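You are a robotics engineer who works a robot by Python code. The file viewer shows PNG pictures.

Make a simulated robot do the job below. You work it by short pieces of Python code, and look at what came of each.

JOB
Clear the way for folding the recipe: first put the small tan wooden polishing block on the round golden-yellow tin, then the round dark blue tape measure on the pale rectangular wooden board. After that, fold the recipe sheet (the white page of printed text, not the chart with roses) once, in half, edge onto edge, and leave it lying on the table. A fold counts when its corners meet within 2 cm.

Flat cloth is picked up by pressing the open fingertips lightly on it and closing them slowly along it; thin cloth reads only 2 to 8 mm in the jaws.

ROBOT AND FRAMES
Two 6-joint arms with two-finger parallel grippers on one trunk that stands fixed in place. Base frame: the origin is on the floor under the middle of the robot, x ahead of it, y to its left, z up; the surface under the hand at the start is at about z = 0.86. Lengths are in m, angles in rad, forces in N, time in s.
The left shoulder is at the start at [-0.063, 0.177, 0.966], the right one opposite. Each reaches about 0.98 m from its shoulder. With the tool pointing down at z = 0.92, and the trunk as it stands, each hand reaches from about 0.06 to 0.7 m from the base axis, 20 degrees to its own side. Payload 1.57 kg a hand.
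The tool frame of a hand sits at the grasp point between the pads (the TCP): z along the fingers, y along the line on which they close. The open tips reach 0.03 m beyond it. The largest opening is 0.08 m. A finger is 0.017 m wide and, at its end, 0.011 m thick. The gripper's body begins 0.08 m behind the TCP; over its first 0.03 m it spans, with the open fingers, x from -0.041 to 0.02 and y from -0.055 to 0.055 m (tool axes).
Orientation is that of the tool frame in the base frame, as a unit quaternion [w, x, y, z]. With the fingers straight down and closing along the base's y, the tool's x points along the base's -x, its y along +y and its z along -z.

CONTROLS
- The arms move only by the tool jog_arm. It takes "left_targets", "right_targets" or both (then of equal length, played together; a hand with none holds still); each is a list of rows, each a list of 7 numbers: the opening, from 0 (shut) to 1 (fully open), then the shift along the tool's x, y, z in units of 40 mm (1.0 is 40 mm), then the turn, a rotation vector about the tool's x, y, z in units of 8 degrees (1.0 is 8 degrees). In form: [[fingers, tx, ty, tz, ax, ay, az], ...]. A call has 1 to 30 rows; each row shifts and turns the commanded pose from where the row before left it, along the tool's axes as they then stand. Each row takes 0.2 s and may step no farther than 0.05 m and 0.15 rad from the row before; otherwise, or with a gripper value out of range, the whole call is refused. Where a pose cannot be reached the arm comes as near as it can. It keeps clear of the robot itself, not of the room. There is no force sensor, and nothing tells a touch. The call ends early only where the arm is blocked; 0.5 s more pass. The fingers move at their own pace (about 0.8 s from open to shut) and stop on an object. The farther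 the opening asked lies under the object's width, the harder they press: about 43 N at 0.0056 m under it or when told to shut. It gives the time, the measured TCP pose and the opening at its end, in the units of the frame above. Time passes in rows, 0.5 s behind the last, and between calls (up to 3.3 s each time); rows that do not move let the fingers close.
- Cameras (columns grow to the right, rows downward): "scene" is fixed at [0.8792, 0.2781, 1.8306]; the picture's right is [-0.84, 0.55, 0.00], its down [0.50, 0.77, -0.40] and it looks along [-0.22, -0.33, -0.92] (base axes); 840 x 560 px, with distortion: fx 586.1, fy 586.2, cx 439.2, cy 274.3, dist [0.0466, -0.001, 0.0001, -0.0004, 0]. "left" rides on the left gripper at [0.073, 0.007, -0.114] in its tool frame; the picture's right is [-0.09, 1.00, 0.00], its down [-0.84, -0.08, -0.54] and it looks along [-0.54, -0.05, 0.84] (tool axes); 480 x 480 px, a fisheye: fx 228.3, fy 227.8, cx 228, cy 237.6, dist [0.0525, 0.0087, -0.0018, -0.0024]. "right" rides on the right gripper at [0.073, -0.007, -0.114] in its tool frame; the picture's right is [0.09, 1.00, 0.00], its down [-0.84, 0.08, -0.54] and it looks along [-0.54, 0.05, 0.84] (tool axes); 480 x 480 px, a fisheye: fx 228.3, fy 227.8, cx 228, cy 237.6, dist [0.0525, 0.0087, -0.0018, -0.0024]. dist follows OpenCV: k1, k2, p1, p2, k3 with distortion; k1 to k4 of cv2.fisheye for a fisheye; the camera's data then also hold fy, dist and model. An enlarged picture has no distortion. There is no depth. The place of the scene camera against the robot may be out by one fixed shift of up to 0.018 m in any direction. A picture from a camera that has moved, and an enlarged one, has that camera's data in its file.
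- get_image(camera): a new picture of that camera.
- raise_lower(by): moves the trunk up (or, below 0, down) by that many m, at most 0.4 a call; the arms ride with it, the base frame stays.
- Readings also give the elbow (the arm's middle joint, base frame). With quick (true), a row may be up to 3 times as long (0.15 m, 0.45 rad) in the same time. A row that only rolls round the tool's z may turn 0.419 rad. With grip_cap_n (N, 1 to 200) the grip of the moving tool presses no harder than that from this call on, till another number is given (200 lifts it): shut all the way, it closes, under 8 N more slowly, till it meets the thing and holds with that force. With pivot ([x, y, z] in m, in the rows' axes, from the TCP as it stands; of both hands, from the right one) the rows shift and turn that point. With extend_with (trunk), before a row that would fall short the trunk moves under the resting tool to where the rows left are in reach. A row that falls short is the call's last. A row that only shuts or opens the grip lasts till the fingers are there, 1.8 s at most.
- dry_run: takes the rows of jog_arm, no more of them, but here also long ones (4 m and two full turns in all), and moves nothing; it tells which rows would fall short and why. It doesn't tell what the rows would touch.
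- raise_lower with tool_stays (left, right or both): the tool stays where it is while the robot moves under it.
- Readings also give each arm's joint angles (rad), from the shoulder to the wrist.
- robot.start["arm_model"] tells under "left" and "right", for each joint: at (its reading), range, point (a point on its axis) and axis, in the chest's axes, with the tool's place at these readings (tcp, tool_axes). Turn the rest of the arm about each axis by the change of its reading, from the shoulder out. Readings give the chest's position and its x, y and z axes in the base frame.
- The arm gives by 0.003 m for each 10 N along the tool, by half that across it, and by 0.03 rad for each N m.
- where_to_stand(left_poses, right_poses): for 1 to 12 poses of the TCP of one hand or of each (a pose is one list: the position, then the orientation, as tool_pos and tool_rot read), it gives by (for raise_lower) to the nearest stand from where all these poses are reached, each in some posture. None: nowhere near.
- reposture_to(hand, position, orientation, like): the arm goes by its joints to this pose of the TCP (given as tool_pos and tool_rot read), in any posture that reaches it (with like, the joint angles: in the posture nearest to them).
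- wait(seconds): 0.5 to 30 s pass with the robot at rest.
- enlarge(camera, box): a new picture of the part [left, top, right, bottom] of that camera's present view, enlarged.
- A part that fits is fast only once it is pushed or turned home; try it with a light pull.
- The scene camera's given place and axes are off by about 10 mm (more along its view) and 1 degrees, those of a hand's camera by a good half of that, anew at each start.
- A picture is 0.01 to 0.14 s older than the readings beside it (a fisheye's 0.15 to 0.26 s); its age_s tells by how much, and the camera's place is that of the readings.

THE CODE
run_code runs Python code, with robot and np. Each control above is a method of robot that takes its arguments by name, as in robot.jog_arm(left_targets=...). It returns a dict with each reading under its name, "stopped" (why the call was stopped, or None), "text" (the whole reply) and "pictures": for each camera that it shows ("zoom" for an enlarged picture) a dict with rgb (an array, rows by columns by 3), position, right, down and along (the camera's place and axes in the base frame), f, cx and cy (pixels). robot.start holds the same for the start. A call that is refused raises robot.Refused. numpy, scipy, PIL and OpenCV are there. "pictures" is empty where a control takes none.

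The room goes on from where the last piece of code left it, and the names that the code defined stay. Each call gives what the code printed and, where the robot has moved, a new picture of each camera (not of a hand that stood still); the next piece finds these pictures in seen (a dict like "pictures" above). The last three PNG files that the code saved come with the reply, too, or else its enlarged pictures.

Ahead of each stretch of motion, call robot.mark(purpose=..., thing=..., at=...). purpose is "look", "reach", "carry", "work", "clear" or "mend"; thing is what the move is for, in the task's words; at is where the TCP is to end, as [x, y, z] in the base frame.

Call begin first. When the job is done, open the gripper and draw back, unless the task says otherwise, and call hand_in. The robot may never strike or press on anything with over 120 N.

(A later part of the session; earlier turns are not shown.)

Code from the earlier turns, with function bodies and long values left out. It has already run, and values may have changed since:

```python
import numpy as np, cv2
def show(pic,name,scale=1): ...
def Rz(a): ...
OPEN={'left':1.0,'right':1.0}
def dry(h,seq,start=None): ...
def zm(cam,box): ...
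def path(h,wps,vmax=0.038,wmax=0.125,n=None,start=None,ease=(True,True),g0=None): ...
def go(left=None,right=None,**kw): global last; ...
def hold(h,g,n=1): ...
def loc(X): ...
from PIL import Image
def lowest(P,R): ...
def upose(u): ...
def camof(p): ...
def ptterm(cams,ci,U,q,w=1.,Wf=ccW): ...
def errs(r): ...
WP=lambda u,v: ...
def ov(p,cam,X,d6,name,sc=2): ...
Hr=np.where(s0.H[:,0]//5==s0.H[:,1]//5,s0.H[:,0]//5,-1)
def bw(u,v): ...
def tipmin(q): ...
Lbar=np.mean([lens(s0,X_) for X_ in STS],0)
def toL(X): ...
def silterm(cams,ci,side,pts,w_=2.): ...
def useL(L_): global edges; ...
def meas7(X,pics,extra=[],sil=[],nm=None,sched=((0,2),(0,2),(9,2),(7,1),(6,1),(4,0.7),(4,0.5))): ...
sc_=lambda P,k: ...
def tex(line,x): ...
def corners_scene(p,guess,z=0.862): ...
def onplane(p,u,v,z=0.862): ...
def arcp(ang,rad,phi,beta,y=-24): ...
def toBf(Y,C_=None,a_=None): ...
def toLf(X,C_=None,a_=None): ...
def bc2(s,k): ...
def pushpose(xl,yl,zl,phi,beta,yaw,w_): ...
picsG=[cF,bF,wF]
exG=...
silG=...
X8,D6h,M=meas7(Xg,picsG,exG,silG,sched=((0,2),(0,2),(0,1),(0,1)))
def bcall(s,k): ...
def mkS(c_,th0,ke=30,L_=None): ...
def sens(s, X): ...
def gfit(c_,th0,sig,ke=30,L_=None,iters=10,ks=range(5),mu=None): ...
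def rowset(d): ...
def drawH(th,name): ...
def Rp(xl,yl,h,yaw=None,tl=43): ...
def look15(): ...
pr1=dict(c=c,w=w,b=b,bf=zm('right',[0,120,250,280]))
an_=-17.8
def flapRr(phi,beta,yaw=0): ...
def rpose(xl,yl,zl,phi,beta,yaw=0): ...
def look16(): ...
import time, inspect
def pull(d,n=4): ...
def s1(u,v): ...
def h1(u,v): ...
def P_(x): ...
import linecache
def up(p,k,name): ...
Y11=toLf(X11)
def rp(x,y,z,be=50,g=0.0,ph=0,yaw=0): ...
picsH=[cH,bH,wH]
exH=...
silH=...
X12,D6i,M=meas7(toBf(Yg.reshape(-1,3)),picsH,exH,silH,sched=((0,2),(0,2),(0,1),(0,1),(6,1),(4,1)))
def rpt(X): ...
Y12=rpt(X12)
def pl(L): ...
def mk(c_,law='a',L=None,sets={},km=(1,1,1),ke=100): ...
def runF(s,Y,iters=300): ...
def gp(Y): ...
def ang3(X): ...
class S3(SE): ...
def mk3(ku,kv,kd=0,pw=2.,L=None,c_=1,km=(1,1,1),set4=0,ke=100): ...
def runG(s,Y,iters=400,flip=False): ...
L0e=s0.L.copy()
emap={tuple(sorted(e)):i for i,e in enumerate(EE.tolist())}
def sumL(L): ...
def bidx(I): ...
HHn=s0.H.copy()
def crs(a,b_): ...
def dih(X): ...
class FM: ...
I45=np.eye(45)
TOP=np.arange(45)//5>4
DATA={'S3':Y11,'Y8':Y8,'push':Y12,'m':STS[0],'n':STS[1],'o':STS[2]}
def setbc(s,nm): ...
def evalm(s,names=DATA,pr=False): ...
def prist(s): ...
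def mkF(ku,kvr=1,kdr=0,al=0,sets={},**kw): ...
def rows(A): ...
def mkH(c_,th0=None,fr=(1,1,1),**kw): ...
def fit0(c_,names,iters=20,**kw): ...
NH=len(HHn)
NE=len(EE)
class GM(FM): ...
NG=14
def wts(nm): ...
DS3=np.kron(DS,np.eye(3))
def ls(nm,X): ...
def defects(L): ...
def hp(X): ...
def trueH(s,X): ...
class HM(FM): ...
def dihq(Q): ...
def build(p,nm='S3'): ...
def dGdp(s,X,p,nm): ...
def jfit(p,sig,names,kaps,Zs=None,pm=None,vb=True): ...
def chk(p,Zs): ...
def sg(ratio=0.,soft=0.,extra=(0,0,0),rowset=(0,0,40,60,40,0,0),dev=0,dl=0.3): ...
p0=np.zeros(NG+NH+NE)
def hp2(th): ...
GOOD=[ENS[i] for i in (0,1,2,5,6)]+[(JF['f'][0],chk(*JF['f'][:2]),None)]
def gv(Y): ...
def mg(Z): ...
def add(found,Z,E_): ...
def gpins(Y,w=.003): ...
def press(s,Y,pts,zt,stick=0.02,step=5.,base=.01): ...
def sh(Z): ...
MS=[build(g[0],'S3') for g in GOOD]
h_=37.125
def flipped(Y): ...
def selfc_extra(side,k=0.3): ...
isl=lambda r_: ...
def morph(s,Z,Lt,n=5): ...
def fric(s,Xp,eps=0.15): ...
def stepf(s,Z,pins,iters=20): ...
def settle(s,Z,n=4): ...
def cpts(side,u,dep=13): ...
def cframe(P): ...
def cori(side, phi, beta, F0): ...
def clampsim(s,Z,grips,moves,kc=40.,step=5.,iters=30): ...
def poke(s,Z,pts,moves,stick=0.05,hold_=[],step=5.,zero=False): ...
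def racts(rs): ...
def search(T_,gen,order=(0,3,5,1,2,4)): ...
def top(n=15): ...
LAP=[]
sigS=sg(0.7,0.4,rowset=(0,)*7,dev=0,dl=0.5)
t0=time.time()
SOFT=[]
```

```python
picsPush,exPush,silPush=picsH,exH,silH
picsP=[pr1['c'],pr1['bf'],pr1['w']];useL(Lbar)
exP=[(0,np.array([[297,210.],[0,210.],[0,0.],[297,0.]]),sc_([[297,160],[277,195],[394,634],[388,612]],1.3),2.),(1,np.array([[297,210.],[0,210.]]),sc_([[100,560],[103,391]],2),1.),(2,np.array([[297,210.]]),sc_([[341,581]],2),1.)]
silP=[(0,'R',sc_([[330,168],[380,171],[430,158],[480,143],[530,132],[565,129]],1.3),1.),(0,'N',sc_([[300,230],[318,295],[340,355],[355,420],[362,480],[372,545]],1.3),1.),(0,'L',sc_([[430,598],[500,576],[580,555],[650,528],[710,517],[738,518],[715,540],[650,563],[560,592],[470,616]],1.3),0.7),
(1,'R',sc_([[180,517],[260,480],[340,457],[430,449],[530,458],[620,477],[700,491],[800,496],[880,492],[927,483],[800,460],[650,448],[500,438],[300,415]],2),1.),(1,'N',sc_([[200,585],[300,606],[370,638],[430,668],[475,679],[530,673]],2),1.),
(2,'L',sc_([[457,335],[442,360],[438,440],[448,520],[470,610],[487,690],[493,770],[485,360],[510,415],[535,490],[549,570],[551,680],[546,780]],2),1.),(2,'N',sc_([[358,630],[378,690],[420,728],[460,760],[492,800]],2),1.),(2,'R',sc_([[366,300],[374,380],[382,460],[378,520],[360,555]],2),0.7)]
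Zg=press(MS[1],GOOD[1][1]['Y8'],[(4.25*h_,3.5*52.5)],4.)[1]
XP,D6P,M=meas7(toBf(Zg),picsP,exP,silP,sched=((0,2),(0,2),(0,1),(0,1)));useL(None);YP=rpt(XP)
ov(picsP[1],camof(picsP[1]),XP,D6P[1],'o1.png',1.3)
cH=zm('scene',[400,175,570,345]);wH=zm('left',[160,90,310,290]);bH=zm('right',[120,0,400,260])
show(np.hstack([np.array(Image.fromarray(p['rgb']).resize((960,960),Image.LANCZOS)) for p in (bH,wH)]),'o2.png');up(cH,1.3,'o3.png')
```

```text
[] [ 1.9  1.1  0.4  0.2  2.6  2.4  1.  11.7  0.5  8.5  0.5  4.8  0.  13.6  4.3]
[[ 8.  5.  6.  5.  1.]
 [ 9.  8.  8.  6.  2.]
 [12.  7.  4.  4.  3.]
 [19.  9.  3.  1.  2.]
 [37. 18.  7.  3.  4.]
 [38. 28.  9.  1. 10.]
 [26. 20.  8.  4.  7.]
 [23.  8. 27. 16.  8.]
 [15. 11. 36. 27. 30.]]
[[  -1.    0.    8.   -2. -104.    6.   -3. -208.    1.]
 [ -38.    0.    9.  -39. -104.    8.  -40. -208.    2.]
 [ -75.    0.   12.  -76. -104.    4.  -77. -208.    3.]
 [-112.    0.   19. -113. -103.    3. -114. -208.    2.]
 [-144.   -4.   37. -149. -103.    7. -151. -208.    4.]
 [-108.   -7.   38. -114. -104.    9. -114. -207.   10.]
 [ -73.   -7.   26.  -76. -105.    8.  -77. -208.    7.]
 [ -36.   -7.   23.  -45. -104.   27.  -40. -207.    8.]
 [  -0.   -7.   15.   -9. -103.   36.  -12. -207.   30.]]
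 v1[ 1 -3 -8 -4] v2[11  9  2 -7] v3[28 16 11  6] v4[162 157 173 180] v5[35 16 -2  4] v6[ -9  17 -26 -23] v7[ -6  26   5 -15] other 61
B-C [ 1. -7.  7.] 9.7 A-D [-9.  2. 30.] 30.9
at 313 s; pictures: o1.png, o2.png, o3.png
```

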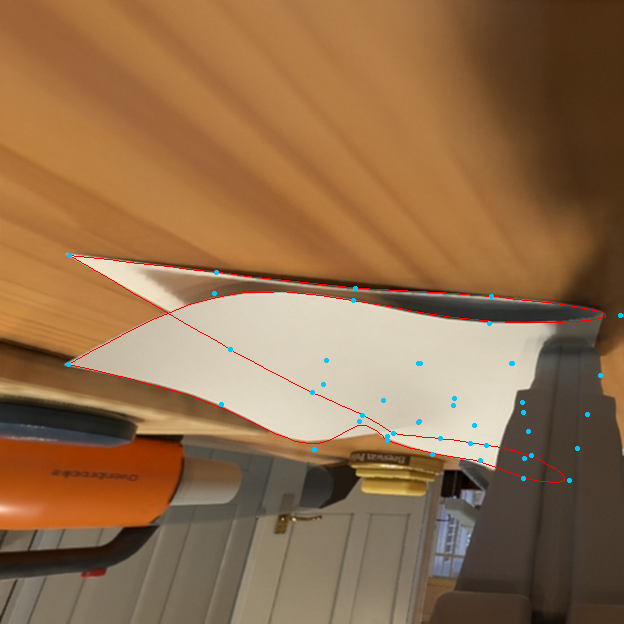

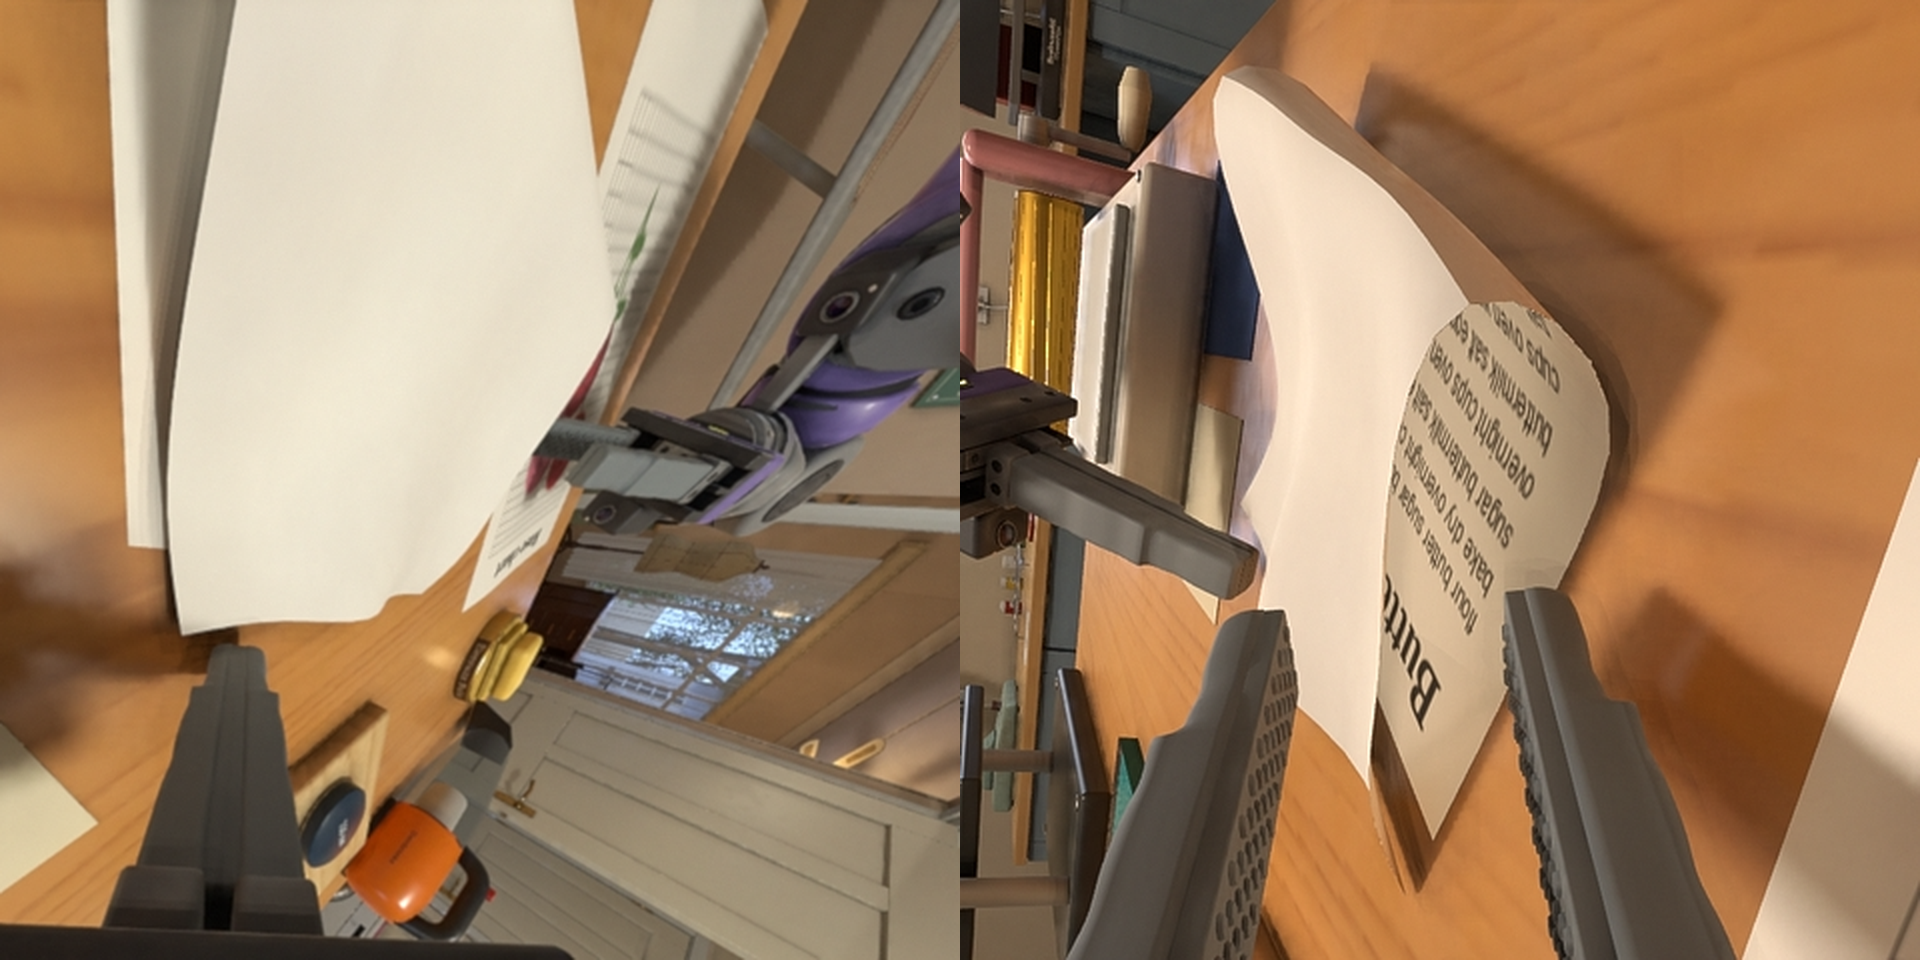

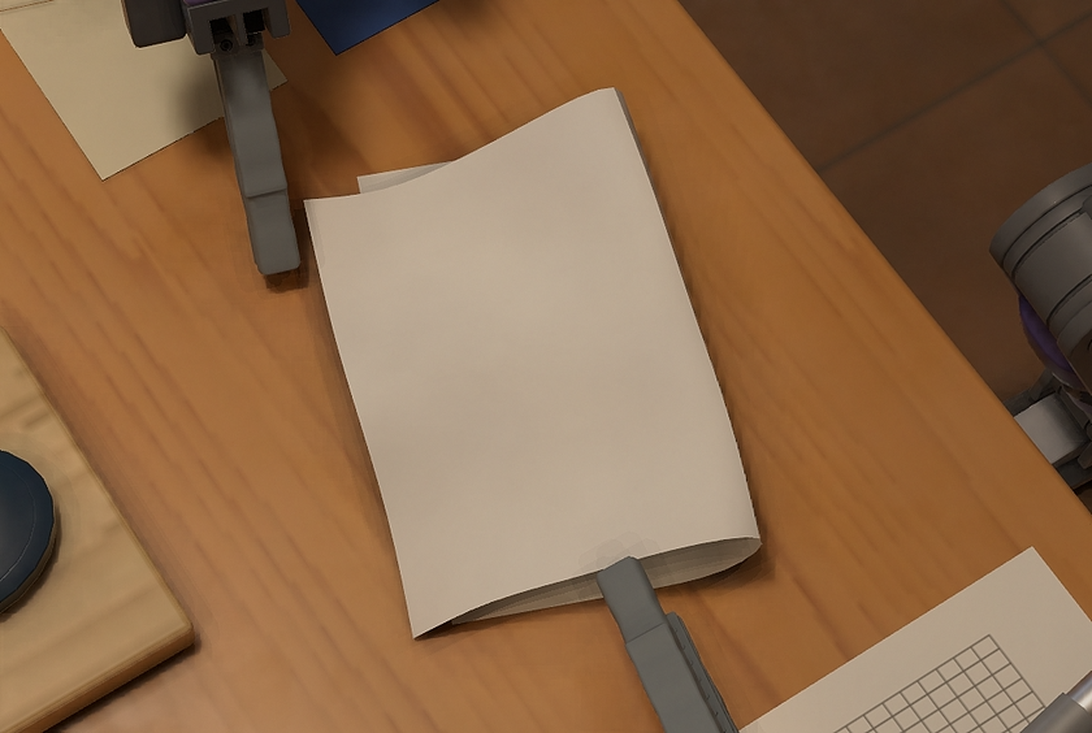

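```python
picsB=[cH,bH,wH];useL(Lbar)
exB=[(0,np.array([[297,210.],[0,210.],[0,0.],[297,0.]]),sc_([[304,200],[357,178],[452,624],[415,638]],1.3),2.),(1,np.array([[297,210.],[0,210.],[297,0.]]),sc_([[181,635],[128,545],[421,592]],2),1.),(2,np.array([[297,210.],[0,0.],[297,0.]]),sc_([[280,505],[474,840],[443,893]],2),1.)]
silB=[(0,'R',sc_([[345,196],[400,183],[450,162],[500,137],[560,107],[600,90]],1.3),1.),(0,'N',sc_([[320,280],[340,355],[368,450],[390,520],[402,580]],1.3),1.),(0,'L',sc_([[450,618],[510,594],[590,572],[650,555],[720,540],[755,538],[760,545],[735,566],[680,584],[590,601],[510,615]],1.3),0.7),
(1,'R',sc_([[124,400],[116,200],[107,20],[232,20],[205,170],[182,310],[169,420],[169,530]],2),1.),(1,'N',sc_([[240,624],[300,621],[350,620],[378,612],[388,597]],2),1.),(1,'L',sc_([[460,555],[490,510],[520,462],[570,390],[610,335]],2),0.7),
(2,'L',sc_([[602,585],[635,515],[650,450],[645,395],[612,338],[560,303],[510,303],[470,345],[442,410],[427,510],[421,640],[412,760],[418,830]],2),1.),(2,'N',sc_([[338,692],[375,735],[400,765]],2),1.),(2,'R',sc_([[253,100],[264,190],[300,300],[316,380],[310,445]],2),0.7)]
Rr=Rz(-3.9);Yg=(Y11-Y11[0])@Rr.T+Y12[0]
XB,D6B,MB=meas7(toBf(Yg),picsB,exB,silB,sched=((0,2),(0,2),(0,1),(0,1),(6,1),(4,1)));useL(None);YB=rpt(XB);print(gp(YB))
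def info(X,pics,ex_,sil,D6=None,sm=1.5):
    cams=[camof(p) for p in pics];nc=len(cams);wc=np.array([[3]*6]+[[1/5,1/5,1/5,1/2,1/2,1/2]]*(nc-1))
    if D6 is None: useL(Lbar);X,D6,_=meas7(X,pics,ex_,sil,sched=((0,1),(0,1)));useL(None)
    tt=[ptterm(cams,ci,U,q,w_,WP) for ci,U,q,w_ in ex_]+[silterm(cams,*a_) for a_ in sil];R=[];J=[]
    for t in tt:
        r,W,dY,ci,Jc=t(X,D6);j=np.zeros((len(r),135+6*nc));j[:,:135]=(W[:,:,None]*(dY@Rz(an_))[:,None,:]).reshape(len(r),135);j[:,135+6*ci:141+6*ci]=Jc;R.append(r);J.append(j)
    R.append((wc*D6).ravel());J.append(np.hstack([np.zeros((6*nc,135)),np.diag(wc.ravel())]));R=np.concatenate(R);J=np.vstack(J);Q,_=np.linalg.qr(J[:,135:]);Jy=J[:,:135]-Q@(Q.T@J[:,:135]);R=R-Q@(Q.T@R)
    U,S,Vt=np.linalg.svd(Jy,full_matrices=False);k=S>0.03;U,S,Vt=U[:,k],S[k],Vt[k];f=1/np.sqrt(1+S**2*sm**2)
    return toLf(X),(f*S)[:,None]*Vt,f*(U.T@R)
INF={'Y8':info(X8,picsG,exG,silG),'push':info(X12,picsPush,exPush,silPush),'pr':info(XP,picsP,exP,silP),'S3b':info(XB,picsB,exB,silB)}
for k,v in INF.items(): print(k,v[1].shape,(v[2]**2).sum().round(1));DATA[k]=v[0]
```

```text
[24] [0.8 0.2 0.5 1.  0.2 0.7 0.3 0.3 1.1 2.6 1.  3.1 0.4 2.5 0.  0.3 2.1]
[[ 1.  6.  4.  9.  1.]
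 [ 1.  1.  3.  6.  3.]
 [ 1.  4.  1.  2.  3.]
 [ 6.  6.  6.  7.  9.]
 [41. 40. 41. 43. 46.]
 [41. 40. 30. 25. 36.]
 [29. 21. 25. 14. 17.]
 [22. 10. 29.  9.  5.]
 [ 4.  3. 26.  6. 12.]]
[[ -25.   -0.    1.  -32. -105.    4.  -39. -208.    1.]
 [ -61.    2.    1.  -69. -102.    3.  -76. -206.    3.]
 [ -98.    5.    1. -105.  -99.    1. -112. -203.    3.]
 [-135.    7.    6. -142.  -97.    6. -149. -202.    9.]
 [-147.    8.   41. -153.  -96.   41. -151. -200.   46.]
 [-112.    4.   41. -120.  -96.   30. -115. -198.   36.]
 [ -77.    2.   29.  -82.  -97.   25.  -83. -199.   17.]
 [ -41.    0.   22.  -45.  -97.   29.  -49. -197.    5.]
 [  -9.    2.    4.   -9.  -97.   26.  -13. -197.   12.]]
 v1[  7   5   0 -10] v2[ 3  7 15  8] v3[67 60 65 69] v4[112 107 119 122] v5[ 20  13 -22   1] v6[-22  11 -23 -22] v7[ 14  16  -4 -15] other 49
B-C [16.  3.  3.] 16.6 A-D [26. 11. 11.] 30.2
B-C [16.  4.  3.] 17 A-D [25. 12. 11.] 30
[] [ 0.   0.   0.   0.4  0.4  0.3  0.6  0.8  0.1  0.   1.   0.  12.7  0.4]
[] [ 0.4  0.2  1.8  0.3  0.5  1.6  0.1  0.5  0.7  0.2  0.6  2.4  0.  14.3  1.5]
[] [ 2.   1.1  0.3  0.2  2.6  2.1  0.5 11.6  0.4  7.9  0.7  4.8  0.  13.6  4.6]
[] [ 0.2  0.5  1.1  0.2  0.6  0.2  0.3  0.9  2.6  1.   3.1  0.4  2.1  0.  14.5  2.1]
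Y8 (49, 135) 1.6
push (51, 135) 2.2
pr (56, 135) 10.5
S3b (52, 135) 2.7
at 313 s; pictures: none, as the robot has not moved
```

```python
FOLD=('S3','Y8','push','pr','S3b')
def setbc(s,nm):
    Y=DATA[nm];s.edge=None;s.fl=np.ones(45)
    if nm not in('m','n','o'):
        s.fl=np.where(TOP,2.8,1.);l=[(I45[0],Y[0],[.003,.003,0]),(I45[4],Y[4],[.003,0,0])]
        if nm=='push': W=0.7*I45[44]+0.3*I45[43];l=[(I45[0],Y[0],[.3,.3,0]),(I45[4],Y[4],[.3,0,0]),(W,W@Y,[.3,.02,.02])]
        if nm=='pr': s.fl[25:30]=np.maximum(2.8,0);l+=[(bw(u,185),np.r_[(bw(u,185)@Y)[:2],z_],[.01,.01,1]) for u,z_ in ((152,1.3),(168,2.))]
    else:
        s.edge=421.
        if nm=='m': l=[(I45[40],Y[40],[.003,.003,1]),(I45[41],Y[41],[.003,.003,1]),(I45[0],Y[0],[.003,.003,0]),(I45[17],Y[17],[.003,.003,0])]
        else: l=[(bw(u,v),np.r_[(bw(u,v)@Y)[:2],1.],[.05,.05,1]) for u in (79,93) for v in (59,150)]
    s.pin(l)
WM={}
def wm(n):
    if n in INF: return INF[n][1]*(0.7 if n=='pr' else 1),INF[n][2]*(0.7 if n=='pr' else 1)
    w=wts(n)*(0.5 if n=='S3' else 1);return w[:,None]*DS3,np.zeros(135)
def jfit(p,sig,names,kaps,Zs=None,pm=None,vb=True):
    free=sig>0;Zs=Zs or {n:DATA[n].copy() for n in names};lam=1.;WM={n:wm(n) for n in names};res=lambda n,Z:WM[n][0]@(Z-DATA[n]).ravel()+WM[n][1]
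    def sim(p,kp,Zs):
        o={};c_=[]
        for n in names: s=build(p,n);s.teth=(DATA[n],kp);o[n]=s.relax(Zs[n],iters=50);c_.append((res(n,o[n])**2).sum())
        return o,np.array(c_),(((p-pm)[free]/sig[free])**2).sum()
    for kp in kaps:
        Zs,c0,r0=sim(p,kp,Zs);A=np.eye(free.sum());g=(p-pm)[free]/sig[free]
        for n in names:
            s=build(p,n);s.teth=(DATA[n],kp);w_,V=np.linalg.eigh(s.ev(Zs[n],True,True)[2]);w_=np.maximum(np.abs(w_),2e-5);J=-WM[n][0]@(V@((V.T@dGdp(s,Zs[n],p,n)[:,free])/w_[:,None]))*sig[free];A+=J.T@J;g=g+J.T@res(n,Zs[n])
        for tr in range(6):
            q=p.copy();q[free]-=np.linalg.solve(A+lam*np.eye(len(A)),g)*sig[free];Z2,c1,r1=sim(q,kp,Zs)
            if c1.sum()+r1<c0.sum()+r0: p,Zs,c0,r0=q,Z2,c1,r1;lam=max(lam/4,0.05);break
            lam*=8
    if vb: print('cost',c0.round(0),'prior %.0f'%r0,'D %.1f'%np.exp(p[0]),'ratios',np.exp(p[1:3]).round(1),'soft %.2f'%p[3],'extra',np.degrees(p[4:7]).round(0),'sets',np.degrees(p[9:12]).round(0),'dev %.0f'%np.degrees(p[NG:NG+NH].std()))
    jfit.cost=c0.sum();jfit.c0=c0;return p,Zs
def mkens(T_,seed,starts):
    t0=time.time();rs=np.random.RandomState(seed);out=[];tr=0
    while time.time()-t0<T_:
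        sig=[sg(0,0,(20,40,20),dev=10,dl=0.4),sg(0.5,0.3,(15,30,15),dev=8,dl=0.4),sg(0.5,0,(0,0,0),dev=10,dl=0.4)][tr%3];tr+=1
        pm=p0.copy();pm[NG:]+=0.4*sig[NG:]*rs.randn(NH+NE);pm[0]+=0.3*rs.randn();st=starts[rs.randint(len(starts))]
        p,Zs=jfit(st*(sig>0)*0.6+pm*(1-0.6*(sig>0)),sig,list(DATA),[3e-3]*2+[1e-3]*4,pm=pm,vb=False);p,Zs=jfit(p,sig,list(DATA),[3e-4]*5+[1e-4]*5+[3e-5]*4+[1e-5]*3+[0]*5,Zs,pm=pm);out.append((p,Zs,sig,pm,jfit.cost))
    return out
print(list(DATA));ENS2=mkens(140,1,[g[0] for g in GOOD])
```

```text
['S3', 'Y8', 'push', 'm', 'n', 'o', 'pr', 'S3b']
cost [ 86. 124.  56.  46.  45. 110. 180.  46.] prior 74 D 7.4 ratios [1. 1.] soft 0.10 extra [11. 49.  3.] sets [17. 29. -1.] dev 7
cost [ 839.  114.   66.   65.   37.   42.   62. 1089.] prior 87 D 5.5 ratios [0.8 1.9] soft 1.13 extra [-9.  3. -4.] sets [ 21.  42. -19.] dev 6
cost [37. 81. 51. 42. 24. 33. 90. 48.] prior 76 D 3.7 ratios [1.3 3. ] soft 0.10 extra [0. 0. 0.] sets [ -0.  44. -36.] dev 7
cost [151. 140.  71. 117.  67.  44. 161. 238.] prior 55 D 6.8 ratios [1. 1.] soft 0.10 extra [ 8. 40. 11.] sets [21. 42. -7.] dev 7
cost [ 23. 163.  44.  44.  28.  42.  69. 120.] prior 79 D 4.8 ratios [1.6 2.6] soft 0.89 extra [ -5. -16.  -4.] sets [ 14.  62. -30.] dev 6
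cost [42. 73. 62. 59. 23. 41. 75. 38.] prior 64 D 3.9 ratios [0.5 2.8] soft 0.10 extra [0. 0. 0.] sets [ 13.  58. -15.] dev 7
cost [ 88. 139.  61.  32.  38.  44. 154.  52.] prior 79 D 8.7 ratios [1. 1.] soft 0.10 extra [11. 52.  8.] sets [ 12.  33. -14.] dev 8
cost [ 70. 207.  59.  75.  29.  34.  94. 129.] prior 92 D 4.5 ratios [0.9 2.5] soft 0.68 extra [-12.  -5.  -8.] sets [ 15.  53. -22.] dev 6
cost [ 39. 114.  55.  57.  19.  28.  88.  49.] prior 66 D 3.7 ratios [1.4 2.8] soft 0.10 extra [0. 0. 0.] sets [  1.  48. -24.] dev 7
cost [ 74. 154.  51.  60.  35.  56. 177.  51.] prior 72 D 6.5 ratios [1. 1.] soft 0.10 extra [ 3. 39. 19.] sets [ 23.  42. -13.] dev 7
cost [25. 67. 58. 60. 26. 40. 68. 33.] prior 128 D 6.8 ratios [0.5 1.9] soft 1.34 extra [  2.  17. -19.] sets [15. 28. -4.] dev 8
cost [ 39. 103.  50.  55.  23.  33.  91.  41.] prior 65 D 4.6 ratios [1.3 2.4] soft 0.10 extra [0. 0. 0.] sets [ 10.  58. -22.] dev 6
cost [ 83. 104.  55.  59.  38.  44. 155.  58.] prior 84 D 7.1 ratios [1. 1.] soft 0.10 extra [ 3. 48.  6.] sets [21. 31. -9.] dev 8
cost [ 33. 124.  52.  56.  19.  39.  68.  55.] prior 75 D 4.7 ratios [1.1 2.4] soft 0.89 extra [-11. -11.  -3.] sets [  9.  45. -24.] dev 6
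cost [ 82. 220.  73. 119.  25.  43. 111.  73.] prior 57 D 3.8 ratios [0.5 2.4] soft 0.10 extra [0. 0. 0.] sets [25. 54. -6.] dev 7
cost [190. 188.  82.  75.  45.  36. 153. 283.] prior 71 D 5.3 ratios [1. 1.] soft 0.10 extra [ 7. 45.  2.] sets [19. 30. -3.] dev 6
cost [ 42. 103.  56.  44.  19.  44.  82.  95.] prior 77 D 4.5 ratios [1.3 2.6] soft 0.83 extra [-14. -13.  -4.] sets [ 21.  52. -27.] dev 6
cost [124. 520.  64.  66.  24.  31. 102. 291.] prior 77 D 3.7 ratios [1.4 2.3] soft 0.10 extra [0. 0. 0.] sets [  8.  53. -18.] dev 7
cost [ 63. 144. 110.  47.  43.  48. 127.  47.] prior 84 D 6.6 ratios [1. 1.] soft 0.10 extra [ 9. 44. 23.] sets [ 14.  32. -21.] dev 8
at 313 s; pictures: none, as the robot has not moved
```

```python
G2=sorted(ENS2,key=lambda e:e[4])[:8];print([round(e[4]) for e in G2]);MS=[build(e[0],'S3b') for e in G2];Z3=[s.relax(e[1]['S3b']) for s,e in zip(MS,G2)]
t0=time.time();rs_=np.random.RandomState(2);FOUND=[]
for m,(s,e) in enumerate(zip(MS,G2)):
    s.pin(gpins(Z3[m]));Z8=s.relax(e[1]['Y8']);found=[[Z3[m],s.ev(Z3[m])[0],1],[Z8,s.ev(Z8)[0],1]]
    for tr in range(150):
        sc=np.array([mg(f[0]) for f in found]);pr_=np.exp(-sc/10);Y=found[rs_.choice(len(found),p=pr_/pr_.sum())][0]
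        th0=s.th0.copy();s.th0=th0+np.radians(rs_.choice([25,40,60]))*rs_.randn(NH)*(HHn[:,:2].min(1)>=15);s.teth=(Y,np.array([3e-4,3e-4,2e-5]));Z=s.relax(Y,iters=20);s.th0=th0;Z=s.relax(Z,iters=12);s.teth=None;Z=s.relax(Z);add(found,Z,s.En)
    FOUND.append(found);print('model',m,len(found),'E(S3) %.1f E(Y8) %.1f'%(found[0][1],found[1][1]),sh(Z3[m]),sh(Z8))
    for Z,E_,n in sorted(found,key=lambda f:mg(f[0]))[:4]: print('   n',n,'E %.1f'%E_,gp(Z),'v8',Z[40:,2].round(0),'v7',Z[35:40,2].round(0),'v6',Z[30:35,2].round(0),'v5',Z[25:30,2].round(0))
print(time.time()-t0)
```

```text
[377, 406, 412, 435, 445, 450, 485, 532]
model 0 36 E(S3) 74.6 E(Y8) 74.6 18/34  7/41
   n 1 E 75.4 B-C [0. 2. 1.] 2 A-D [ 8.  9. 14.] 18 v8 [ 3.  3. 22.  7. 16.] v7 [ 3. 11. 25.  6.  3.] v6 [19. 21. 21.  9. 10.] v5 [39. 37. 30. 20. 23.]
   n 7 E 73.3 B-C [ 8. -4. 13.] 16 A-D [ 6.  6. 17.] 19 v8 [15.  3. 28. 12. 19.] v7 [22. 10. 28.  8.  3.] v6 [22. 13. 21.  9.  7.] v5 [23. 14. 22. 16. 16.]
   n 25 E 73.0 B-C [ 8. -3. 14.] 16 A-D [ 6.  7. 18.] 20 v8 [15.  3. 28. 12. 19.] v7 [21.  9. 28.  8.  3.] v6 [21. 13. 21.  9.  7.] v5 [22. 13. 21. 16. 17.]
   n 11 E 74.8 B-C [1. 3. 2.] 4 A-D [10. 10. 16.] 21 v8 [ 3. 20. 28. 10. 17.] v7 [ 3. 17. 29.  8.  3.] v6 [19. 26. 24. 11. 10.] v5 [37. 38. 31. 22. 24.]
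model 1 13 E(S3) 71.2 E(Y8) 70.5 18/33  7/44
   n 32 E 59.4 B-C [-12.  10.  16.] 22 A-D [ 2. 11.  4.] 12 v8 [17.  3.  5.  3.  5.] v7 [40. 27. 31. 28. 20.] v6 [54. 46. 39. 41. 41.] v5 [38. 30. 33. 34. 42.]
   n 15 E 70.0 B-C [3. 5. 3.] 7 A-D [16. 13. 13.] 24 v8 [ 4. 24. 30. 10. 14.] v7 [ 2. 19. 32. 10.  3.] v6 [21. 28. 26. 13. 12.] v5 [36. 38. 32. 23. 27.]
   n 26 E 61.6 B-C [-21.   9.  15.] 27 A-D [-7. 10.  6.] 14 v8 [16.  2.  6.  4.  7.] v7 [40. 27. 32. 30. 24.] v6 [54. 47. 41. 44. 45.] v5 [43. 42. 34. 34. 41.]
   n 17 E 65.3 B-C [12.  5. 11.] 17 A-D [21. 14. 12.] 28 v8 [12.  3. 28.  9. 12.] v7 [24. 15. 31. 10.  3.] v6 [29. 24. 27. 15. 12.] v5 [29. 22. 30. 25. 26.]
model 2 17 E(S3) 57.2 E(Y8) 56.7 16/33  5/41
   n 4 E 56.3 B-C [-8. 10. 15.] 20 A-D [ 7. 12.  3.] 14 v8 [16.  2.  6.  3.  4.] v7 [40. 26. 31. 28. 20.] v6 [56. 48. 38. 42. 41.] v5 [42. 33. 37. 36. 43.]
   n 1 E 56.2 B-C [3. 6. 2.] 7 A-D [18. 12.  8.] 23 v8 [ 3. 21. 29. 15.  9.] v7 [ 3. 17. 31. 21.  3.] v6 [21. 27. 24. 13.  5.] v5 [39. 40. 32. 22. 21.]
   n 39 E 53.5 B-C [-16.   9.  15.] 24 A-D [-0. 12.  6.] 13 v8 [16.  2.  7.  5.  7.] v7 [40. 26. 32. 30. 23.] v6 [55. 47. 39. 43. 43.] v5 [49. 47. 38. 33. 41.]
   n 26 E 51.5 B-C [-18.   9.  15.] 26 A-D [-2. 12.  5.] 13 v8 [16.  2.  7.  5.  6.] v7 [39. 26. 31. 29. 21.] v6 [54. 46. 38. 41. 41.] v5 [47. 45. 36. 31. 38.]
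model 3 12 E(S3) 65.6 E(Y8) 64.6 18/32  5/44
   n 12 E 61.3 B-C [-11.   9.  15.] 21 A-D [ 5. 11. 14.] 19 v8 [16.  8.  2. 11. 15.] v7 [43. 27. 16. 28. 24.] v6 [47. 41. 37. 42. 44.] v5 [40. 43. 36. 36. 43.]
   n 26 E 57.1 B-C [-16.   7.  14.] 23 A-D [-4. 10.  9.] 14 v8 [15.  2.  8.  9. 10.] v7 [39. 27. 33. 33. 27.] v6 [54. 47. 42. 46. 48.] v5 [44. 45. 37. 35. 43.]
   n 19 E 63.9 B-C [4. 5. 2.] 7 A-D [17. 13. 13.] 25 v8 [ 3. 22. 30. 12. 14.] v7 [ 2. 18. 31. 10.  3.] v6 [21. 27. 25. 13. 12.] v5 [35. 39. 33. 24. 28.]
   n 22 E 60.0 B-C [-8.  8.  2.] 11 A-D [11. 12. 20.] 26 v8 [ 3. 12.  3. 14. 21.] v7 [11. 17. 12. 28. 26.] v6 [38. 35. 30. 38. 42.] v5 [39. 41. 33. 33. 42.]
model 4 24 E(S3) 81.2 E(Y8) 80.9 20/35  6/39
   n 3 E 80.2 B-C [-9.  2.  6.] 11 A-D [-3.  1.  6.] 7 v8 [ 8. 13.  2.  8.  7.] v7 [ 9. 11.  3. 14.  3.] v6 [33. 25. 12. 15. 12.] v5 [32. 27. 11.  4.  3.]
   n 1 E 82.2 B-C [-6. -0. 16.] 18 A-D [-6.  1. 14.] 15 v8 [18. 20.  3.  3. 15.] v7 [16. 16.  2.  3.  5.] v6 [36. 26. 13. 15. 16.] v5 [34. 28. 11.  4.  6.]
   n 9 E 82.9 B-C [-1. -3.  8.] 9 A-D [-3.  2. 18.] 18 v8 [ 9.  2. 28. 21. 18.] v7 [12.  6. 23. 20.  7.] v6 [ 5.  5. 10.  6.  3.] v5 [ 3.  2. 11.  3.  2.]
   n 6 E 73.9 B-C [-11.   8.   6.] 16 A-D [ 6. 10. 13.] 18 v8 [ 8. 15.  3. 10. 15.] v7 [13. 18. 10. 24. 20.] v6 [39. 34. 26. 34. 36.] v5 [38. 38. 28. 27. 37.]
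model 5 15 E(S3) 65.3 E(Y8) 64.5 18/33  5/41
   n 8 E 65.3 B-C [-10.   8.   2.] 13 A-D [ 9. 11. 12.] 19 v8 [ 3.  3. 16.  6. 13.] v7 [ 3. 12. 24. 11.  8.] v6 [32. 31. 26. 20. 20.] v5 [40. 39. 33. 34. 34.]
   n 28 E 57.3 B-C [-12.  10.  15.] 22 A-D [ 1. 12.  2.] 12 v8 [16.  3.  6.  3.  3.] v7 [41. 27. 31. 28. 20.] v6 [55. 48. 39. 42. 42.] v5 [39. 31. 34. 35. 43.]
   n 11 E 63.6 B-C [4. 5. 2.] 6 A-D [16. 13. 13.] 25 v8 [ 3. 24. 30. 11. 14.] v7 [ 2. 19. 31. 10.  3.] v6 [20. 28. 25. 13. 12.] v5 [37. 38. 32. 23. 28.]
   n 33 E 56.3 B-C [-19.   8.  15.] 26 A-D [-9. 10.  4.] 14 v8 [16.  2.  7.  4.  5.] v7 [41. 28. 32. 30. 23.] v6 [55. 49. 42. 45. 46.] v5 [44. 43. 36. 38. 42.]
model 6 17 E(S3) 74.1 E(Y8) 73.0 22/36  7/41
   n 1 E 81.5 B-C [ 3. -6. 10.] 12 A-D [-3.  0. 19.] 19 v8 [11.  3. 29. 24. 20.] v7 [16.  8. 26. 21.  8.] v6 [17. 10. 14.  8.  3.] v5 [15.  5. 13.  7.  2.]
   n 35 E 65.0 B-C [-10.   8.  14.] 19 A-D [-2.  9.  2.] 9 v8 [15.  3.  4.  3.  3.] v7 [39. 27. 31. 29. 22.] v6 [54. 47. 40. 44. 44.] v5 [39. 31. 34. 37. 45.]
   n 4 E 81.1 B-C [ 3. -6. 12.] 14 A-D [-4.  1. 19.] 20 v8 [13.  3. 28. 17. 20.] v7 [18.  8. 25.  8.  3.] v6 [18.  9. 14.  4.  2.] v5 [15.  4. 12.  7.  4.]
   n 3 E 76.8 B-C [-11.   2.  19.] 22 A-D [-5.  2.  2.] 5 v8 [20.  2.  4.  4.  3.] v7 [35. 18. 22. 17.  7.] v6 [42. 30. 19. 20. 16.] v5 [23. 10.  8.  5.  3.]
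model 7 25 E(S3) 75.8 E(Y8) 75.4 14/28  6/41
   n 2 E 81.0 B-C [  8. -10.  11.] 17 A-D [-2. -3. 15.] 15 v8 [12.  2. 27. 21. 16.] v7 [20. 10. 26. 20.  5.] v6 [25. 15. 15.  9.  3.] v5 [22. 11. 14.  6.  2.]
   n 31 E 63.4 B-C [-7.  8. 15.] 18 A-D [ 5. 10.  2.] 11 v8 [16.  3.  5.  3.  3.] v7 [40. 27. 30. 28. 20.] v6 [54. 47. 39. 42. 43.] v5 [39. 31. 35. 36. 45.]
   n 5 E 72.9 B-C [-8.  9. 14.] 19 A-D [ 8. 11. 13.] 19 v8 [15.  6.  3. 10. 14.] v7 [42. 25. 15. 27. 23.] v6 [46. 40. 34. 41. 42.] v5 [42. 43. 36. 36. 44.]
   n 1 E 84.9 B-C [-2. -3.  8.] 8 A-D [-3.  2. 19.] 20 v8 [ 8.  2. 28. 23. 20.] v7 [13.  6. 24. 20.  8.] v6 [ 6.  6. 11.  7.  3.] v5 [ 3.  2. 10.  5.  2.]
61.41896319389343
at 313 s; pictures: none, as the robot has not moved
```

```python
def tp(Z): return ('II' if Z[42,2]<14 else 'Y' if Z[44,2]>26 else 'S')+sh(Z)
def tryp(nm,pts,moves,**kw):
    o=[poke(s,Z,[(r_*h_,c_*52.5) for r_,c_ in pts],moves,**kw)[0] for s,Z in zip(MS,Z3)];print('%-26s'%nm,' '.join('%-8s'%tp(Z) for Z in o),round(time.time()-t0));return o
t0=time.time()
for r_ in (5,5.7,6.3):
    for dz in (30,55): tryp('liftR %.1f %d'%(r_,dz),[(r_,3.8)],[[(0,0,dz)],[(0,0,10)]],stick=0.003,step=8)
for r_ in (6,6.7):
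    for dz in (20,40): tryp('liftL %.1f %d'%(r_,dz),[(r_,0.2)],[[(0,0,dz)],[(0,0,10)]],stick=0.003,step=8)
for dz in (25,45): tryp('liftLR 6 %d'%dz,[(6,0.2),(6,3.8)],[[(0,0,dz),(0,0,dz+12)],[(0,0,15),(0,0,20)]],stick=0.003,step=8)
for dz in (0,12,25): tryp('ridge+liftL %d'%dz,[(6,0.2),(7.85,2)],[[(0,0,dz),(0,0,0)],[(0,0,dz),(-6,0,-23)],[(0,0,dz),(-6,0,-19)]],stick=0.01,step=6)
for dx in (0,-12,-25):
    tryp('ridge back %d'%dx,[(7.85,2)],[[(dx,0,-23)],[(dx,0,-19)]],stick=0.3,step=5)
    tryp('ridge back pin %d'%dx,[(7.85,2)],[[(dx,0,-23)],[(dx,0,-19)]],stick=0.3,step=5,hold_=[(60,12),(75,12)])
```

```text
liftR 5.0 30               S17/33   S17/32   S17/33   S18/32   S17/34   S18/33   S20/34   Y 5/41   1
liftR 5.0 55               S17/33   II27/14  S18/33   S20/32   S17/34   S20/34   S18/34   Y 5/41   2
liftR 5.7 30               S15/32   II27/14  S15/32   Y 5/43   S15/33   S15/32   S17/33   Y 5/41   4
liftR 5.7 55               S15/32   II27/14  S15/32   S15/32   S15/33   S15/32   S19/37   Y 5/41   5
liftR 6.3 30               S15/31   II27/14  S14/32   Y 5/43   S14/33   Y 4/41   S16/33   Y 5/41   6
liftR 6.3 55               S15/31   II27/14  S14/32   Y 5/43   S14/33   Y 4/41   S19/37   Y 5/42   8
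liftL 6.0 20               S15/31   Y 4/43   S14/31   Y 4/43   S14/32   Y 4/41   S15/32   Y 5/41   9
liftL 6.0 40               S15/31   Y 4/43   S14/31   Y 4/43   S14/32   Y 4/41   S15/31   Y 5/41   10
liftL 6.7 20               S16/32   S13/32   S14/32   Y 4/43   S15/33   Y 4/41   S16/33   Y 5/41   11
liftL 6.7 40               S16/32   S13/33   S14/32   Y 4/43   S15/33   Y 4/41   S16/33   Y 5/41   12
liftLR 6 25                S14/31   II26/14  S13/31   Y 4/43   S11/33   Y 4/41   Y 6/41   Y 5/41   14
liftLR 6 45                S14/31   II26/14  S13/31   Y 4/43   S11/33   Y 4/41   Y 6/41   Y 5/41   16
ridge+liftL 0              S17/33   S12/30   S12/30   S18/33   S15/33   S13/31   S17/35   S13/28   17
ridge+liftL 12             S14/31   S14/32   S13/32   S14/31   S15/33   Y 4/41   S13/32   Y 6/42   19
ridge+liftL 25             S12/28   II26/14  S11/30   Y 6/44   Y 6/39   S11/29   Y 6/41   Y 8/41   21
ridge back 0               S14/33   S12/30   S12/31   S13/31   S15/33   S13/31   S17/35   S 9/27   23
ridge back pin 0           S14/33   S12/30   S12/31   S13/31   S15/33   S13/31   S17/35   S 9/27   25
ridge back -12             S 6/23   S10/28   S11/30   S13/30   S14/32   S11/29   S14/31   S 9/27   27
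ridge back pin -12         S 6/23   S10/28   S11/30   S13/30   S14/32   S11/29   S14/31   S 9/27   29
ridge back -25             S 3/18   S 8/23   S11/30   S 7/25   S14/32   S 7/24   S 7/23   Y 8/40   31
ridge back pin -25         S 3/18   S 8/23   S11/30   S13/30   S14/32   S11/29   S14/31   Y 8/40   34
at 313 s; pictures: none, as the robot has not moved
```

```python
def eline(nodes): 
    m=np.zeros(NE,bool)
    for a,b_ in zip(nodes[:-1],nodes[1:]): m[emap[tuple(sorted((a[0]*5+a[1],b_[0]*5+b_[1])))]]=True
    return m
LN={'l5':isl(5),'l6':isl(6),'l7':isl(7),'d1':eline([(4,4),(5,3),(6,2),(7,1),(8,0)]),'d2':eline([(4,3),(5,2),(6,1),(7,0)]),'d3':eline([(4,2),(5,1),(6,0)]),'d4':eline([(4,1),(5,0)]),'c2':eline([(3,2),(4,2),(5,2)]),'c0':eline([(3,0),(4,0),(5,0)]),'c1':eline([(3,1),(4,1),(5,1)])}
def tryL(keys,pr=True):
    msk=np.any([LN[k] for k in keys],0) if keys else np.ones(NE,bool);o=[];g_=[]
    for e,Z in zip(G2,Z3):
        s=build(e[0],'S3b');s.pin(gpins(Z));L1=s.L[:NE].copy();Zn=morph(s,Z,np.where(msk,np.maximum(L0e-0.3,L1),L1));o.append(tp(Zn));g_.append(np.r_[gv(Zn)])
    g_=np.array(g_)
    if pr: print('%-24s'%'+'.join(keys),' '.join('%-8s'%x for x in o),np.median(g_,0).round(0))
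    return g_
t0=time.time()
for keys in ([],['l5'],['l6'],['d1'],['d2'],['c2'],['l5','l6'],['l5','l6','l7'],['d1','l6'],['d1','l5'],['d1','d2'],['d1','l5','l6'],['d1','l5','l6','l7'],['d1','d2','l5','l6'],['d1','d2','l5','l6','l7'],['d1','d2','d3','l5','l6','l7'],['d1','d2','c2','l5','l6','l7']): tryL(keys)
for add_ in (20,40,60):
    for cols in ((0,1,2,3),(2,3)):
        o=[];g_=[]
        for e,Z in zip(G2,Z3):
            s=build(e[0],'S3b');s.pin(gpins(Z));k=(Hr==5)&np.isin(np.sort(HHn[:,:2],1)[:,0]%5,cols)
            for i in range(3): s.th0[k]+=np.radians(add_/3);Z=s.relax(Z)
            o.append(tp(Z));g_.append(np.r_[gv(Z)])
        print('v5 set',add_,cols,' '.join('%-8s'%x for x in o),np.median(g_,0).round(0))
print(time.time()-t0)
```

```text
II 3/19  II12/14  II11/26  II16/25  II13/ 9  II17/23  II 8/21  II18/25  [ 5.  7. 10. 16.  8. 12.]
l5                       S 3/18   S13/29   S15/31   S15/31   S16/33   S16/32   S19/36   S19/36   [15.  5.  1. 28. 12.  9.]
l6                       S20/18   S36/44   S28/39   II27/29  II26/27  II27/29  II26/28  II23/28  [-1.  7. 23. 14. 16. 17.]
d1                       S68/60   S32/53   S21/42   II18/37  II49/64  S34/57   II42/64  II43/58  [34. 14.  1. 55. 17.  6.]
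d2                       S16/31   Y 6/33   S19/33   S 7/27   Y 4/31   S19/33   S 7/24   S10/31   [ 8.  3.  2. 18. 13. 15.]
c2                       S20/34   S21/30   S19/32   S23/33   S32/44   S25/35   S29/41   S19/29   [19.  4.  9. 28. 13. 11.]
l5+l6                    S19/15   S 7/20   S19/28   II 8/21  S 5/16   S 5/20   S 4/17   S20/27   [ 0.  3.  2. 13. 10. 12.]
l5+l6+l7                 S12/14   S14/25   S16/27   S15/27   S10/22   S 6/19   S 5/24   S 8/25   [-0.  4.  9. 13.  9. 18.]
d1+l6                    S12/17   S43/60   S26/41   II35/30  II38/29  II53/77  II35/30  II38/30  [ 1.  9. 22. 15. 18. 14.]
d1+l5                    S67/64   II18/36  II19/38  II20/38  II20/38  II21/40  II30/51  II25/44  [17. 13.  1. 35. 15.  9.]
d1+d2                    S71/67   II18/16  S22/37   II28/43  S40/56   II18/14  S41/60   II19/25  [21. 12.  3. 36. 14.  8.]
d1+l5+l6                 S10/14   II24/28  S15/30   II19/25  II27/24  S17/22   II25/25  II27/27  [ 2.  7. 19. 14. 13. 15.]
d1+l5+l6+l7              S 3/17   S17/31   S16/33   II34/26  II34/23  II20/37  II16/24  II35/26  [ 3.  7.  7. 15. 12. 15.]
d1+d2+l5+l6              II13/17  II10/21  II17/33  II12/23  II 7/16  II11/23  II 9/19  II15/26  [ 6.  8.  2. 16.  9. 12.]
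d1+d2+l5+l6+l7           II 5/19  II19/34  II17/33  II11/24  II 7/18  II21/35  II24/39  II16/28  [14.  9.  1. 25. 10. 13.]
d1+d2+d3+l5+l6+l7        II 3/20  II10/22  II15/31  II11/23  II 7/18  II16/30  II20/33  II11/23  [ 5.  9.  2. 16. 10. 13.]
d1+d2+c2+l5+l6+l7        II 6/19  II10/23  II17/33  II12/24  II 6/16  II10/23  II 8/18  II12/24  [ 5.  7.  2. 16.  8. 14.]
v5 set 20 (0, 1, 2, 3) Y 8/31   Y 7/48   S 7/35   Y 6/47   Y 7/43   Y 5/45   Y 7/45   Y 5/44   [-3.  4.  2. 13. 15. 39.]
v5 set 20 (2, 3) Y 9/30   Y 7/46   S14/35   Y 5/46   Y 6/42   Y 6/44   Y 7/45   Y 5/43   [-3.  4.  2. 13. 15. 38.]
v5 set 40 (0, 1, 2, 3) Y 7/36   II41/30  Y 7/40   Y 6/45   Y10/35   Y 7/45   Y17/32   S 7/32   [-3.  6.  2. 13. 14. 31.]
v5 set 40 (2, 3) Y 8/36   II30/21  S11/37   Y 5/48   Y 7/44   Y 6/46   Y13/33   Y 5/45   [-3.  4.  2. 13. 14. 35.]
v5 set 60 (0, 1, 2, 3) Y 9/40   II50/42  Y11/43   Y 9/47   Y14/40   Y10/47   Y30/35   S12/21   [-9.  7.  2. 12. 16. 35.]
v5 set 60 (2, 3) Y14/28   II36/28  Y10/39   S17/26   Y 7/46   Y 6/48   Y16/29   Y14/29   [-8.  3. 10.  3. 10. 27.]
14.542225122451782
at 313 s; pictures: none, as the robot has not moved
```

```python
np.set_printoptions(precision=4,suppress=True)
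for v in (0,15,195,210): print(v,(WP(np.array([195.,203,211]),np.full(3,float(v)))@YB).round(1).tolist())
GL=(-94,-14,34.5,-20,20,10);GR=(-99,-181,29,-18,25,-1)
PL_,RL_=upose(GL);PR_,RR_=rpose(*GR);print(lowest(PL_,RL_),lowest(PR_,RR_),tipmin((PL_,RL_,0.32)),tipmin((PR_,RR_,0.3)),PL_,PR_)
def rq(x,y,z,ph,be,g,yaw=-1): return (*rpose(x,y,z,ph,be,yaw),g)
wr=[rq(6,-190,28,0,48,0.0),rq(-30,-222,40,-6,38,0.2),rq(-92,-222,33,-17,27,0.3),rq(-99,-206,29.5,-18,25,0.3),rq(*GR[:5],0.3)]
sr=path('right',wr,vmax=0.022);print(len(sr),[round(float(tipmin(q)),3) for q in sr],min(lowest(q[0],q[1]) for q in sr),dry('right',sr)['text'])
sl=path('left',[(PL_,RL_,0.32)],n=7);print(dry('left',sl)['text'])
print(np.array([loc(q[0]+0.03*q[1][:,2]) for q in sr]).round(0).tolist())
```

```text
0 [[-103.4, 3.6, 38.2], [-95.5, 3.1, 35.7], [-87.7, 2.6, 33.2]]
15 [[-104.6, -10.6, 37.6], [-97.0, -11.0, 34.5], [-89.6, -11.4, 31.4]]
195 [[-108.8, -183.6, 28.3], [-101.4, -183.5, 24.3], [-94.1, -183.5, 20.5]]
210 [[-107.5, -198.3, 31.2], [-100.3, -198.3, 26.9], [-93.3, -198.4, 22.6]]
0.8682642704706353 0.8741357809566841 0.871576899908616 0.8675485072353173 [0.6067 0.0523 0.9051] [ 0.5385 -0.1597  0.9021]
11 [0.869, 0.88, 0.885, 0.886, 0.884, 0.881, 0.876, 0.869, 0.868, 0.868, 0.868] 0.8741357809566842 every row is in reach
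every row is in reach
[[7.0, -177.0, 15.0], [7.0, -187.0, 26.0], [-3.0, -203.0, 34.0], [-19.0, -217.0, 38.0], [-39.0, -224.0, 40.0], [-61.0, -227.0, 39.0], [-82.0, -226.0, 35.0], [-96.0, -214.0, 30.0], [-101.0, -197.0, 29.0], [-100.0, -186.0, 29.0], [-99.0, -181.0, 29.0]]
at 313 s; pictures: scene
```

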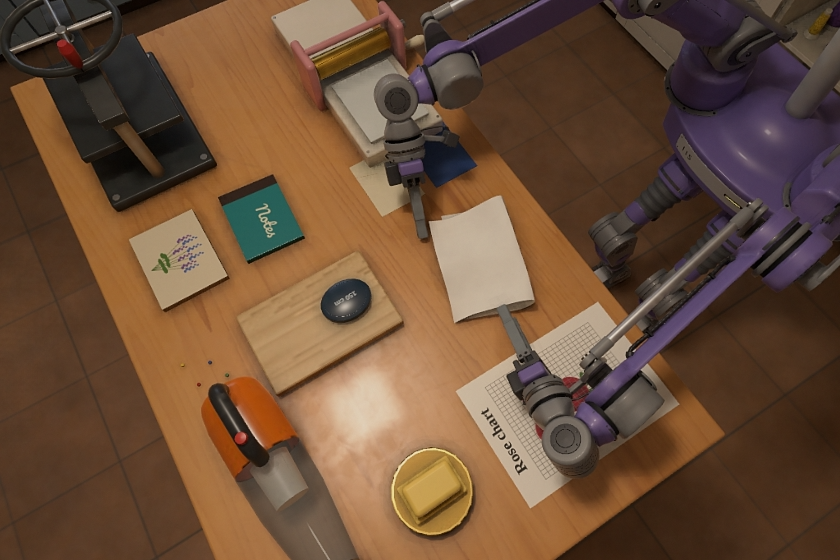

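```python
wr=[rq(6,-190,28,0,48,0.0),rq(-30,-222,40,-6,38,0.2),rq(-92,-224,32,-17,27,0.33),rq(-100,-208,28.5,-18,25,0.33),rq(-100,-181,28.5,-18,25,0.33)]
sr=path('right',wr,n=15);sl=hold('left',OPEN['left'],8)+path('left',[(PL_,RL_,0.33)],n=7)
robot.mark(purpose='mend',thing='recipe sheet',at=[float(v) for v in sr[-1][0]])
r=go(left=sl,right=sr);errs(r);look16()
```

```text
left [0.607  0.0529 0.9059] err mm [0.3 0.6 0.8] rot deg [-0.23 -0.25  0.15] w 0.0269
right [ 0.5377 -0.158   0.9027] err mm [0.2 1.4 1.1] rot deg [0.15 0.21 0.15] w 0.0265
stopped: None clock 317.1 chest [-0.0921, -0.0008, 0.9697]
left [0.3 0.6 0.8] [-4.1 -4.3  2.6] 0.0269
right [0.2 1.4 1.1] [2.6 3.7 2.6] 0.0265
at 317 s; pictures: scene, right, left, w.png
```

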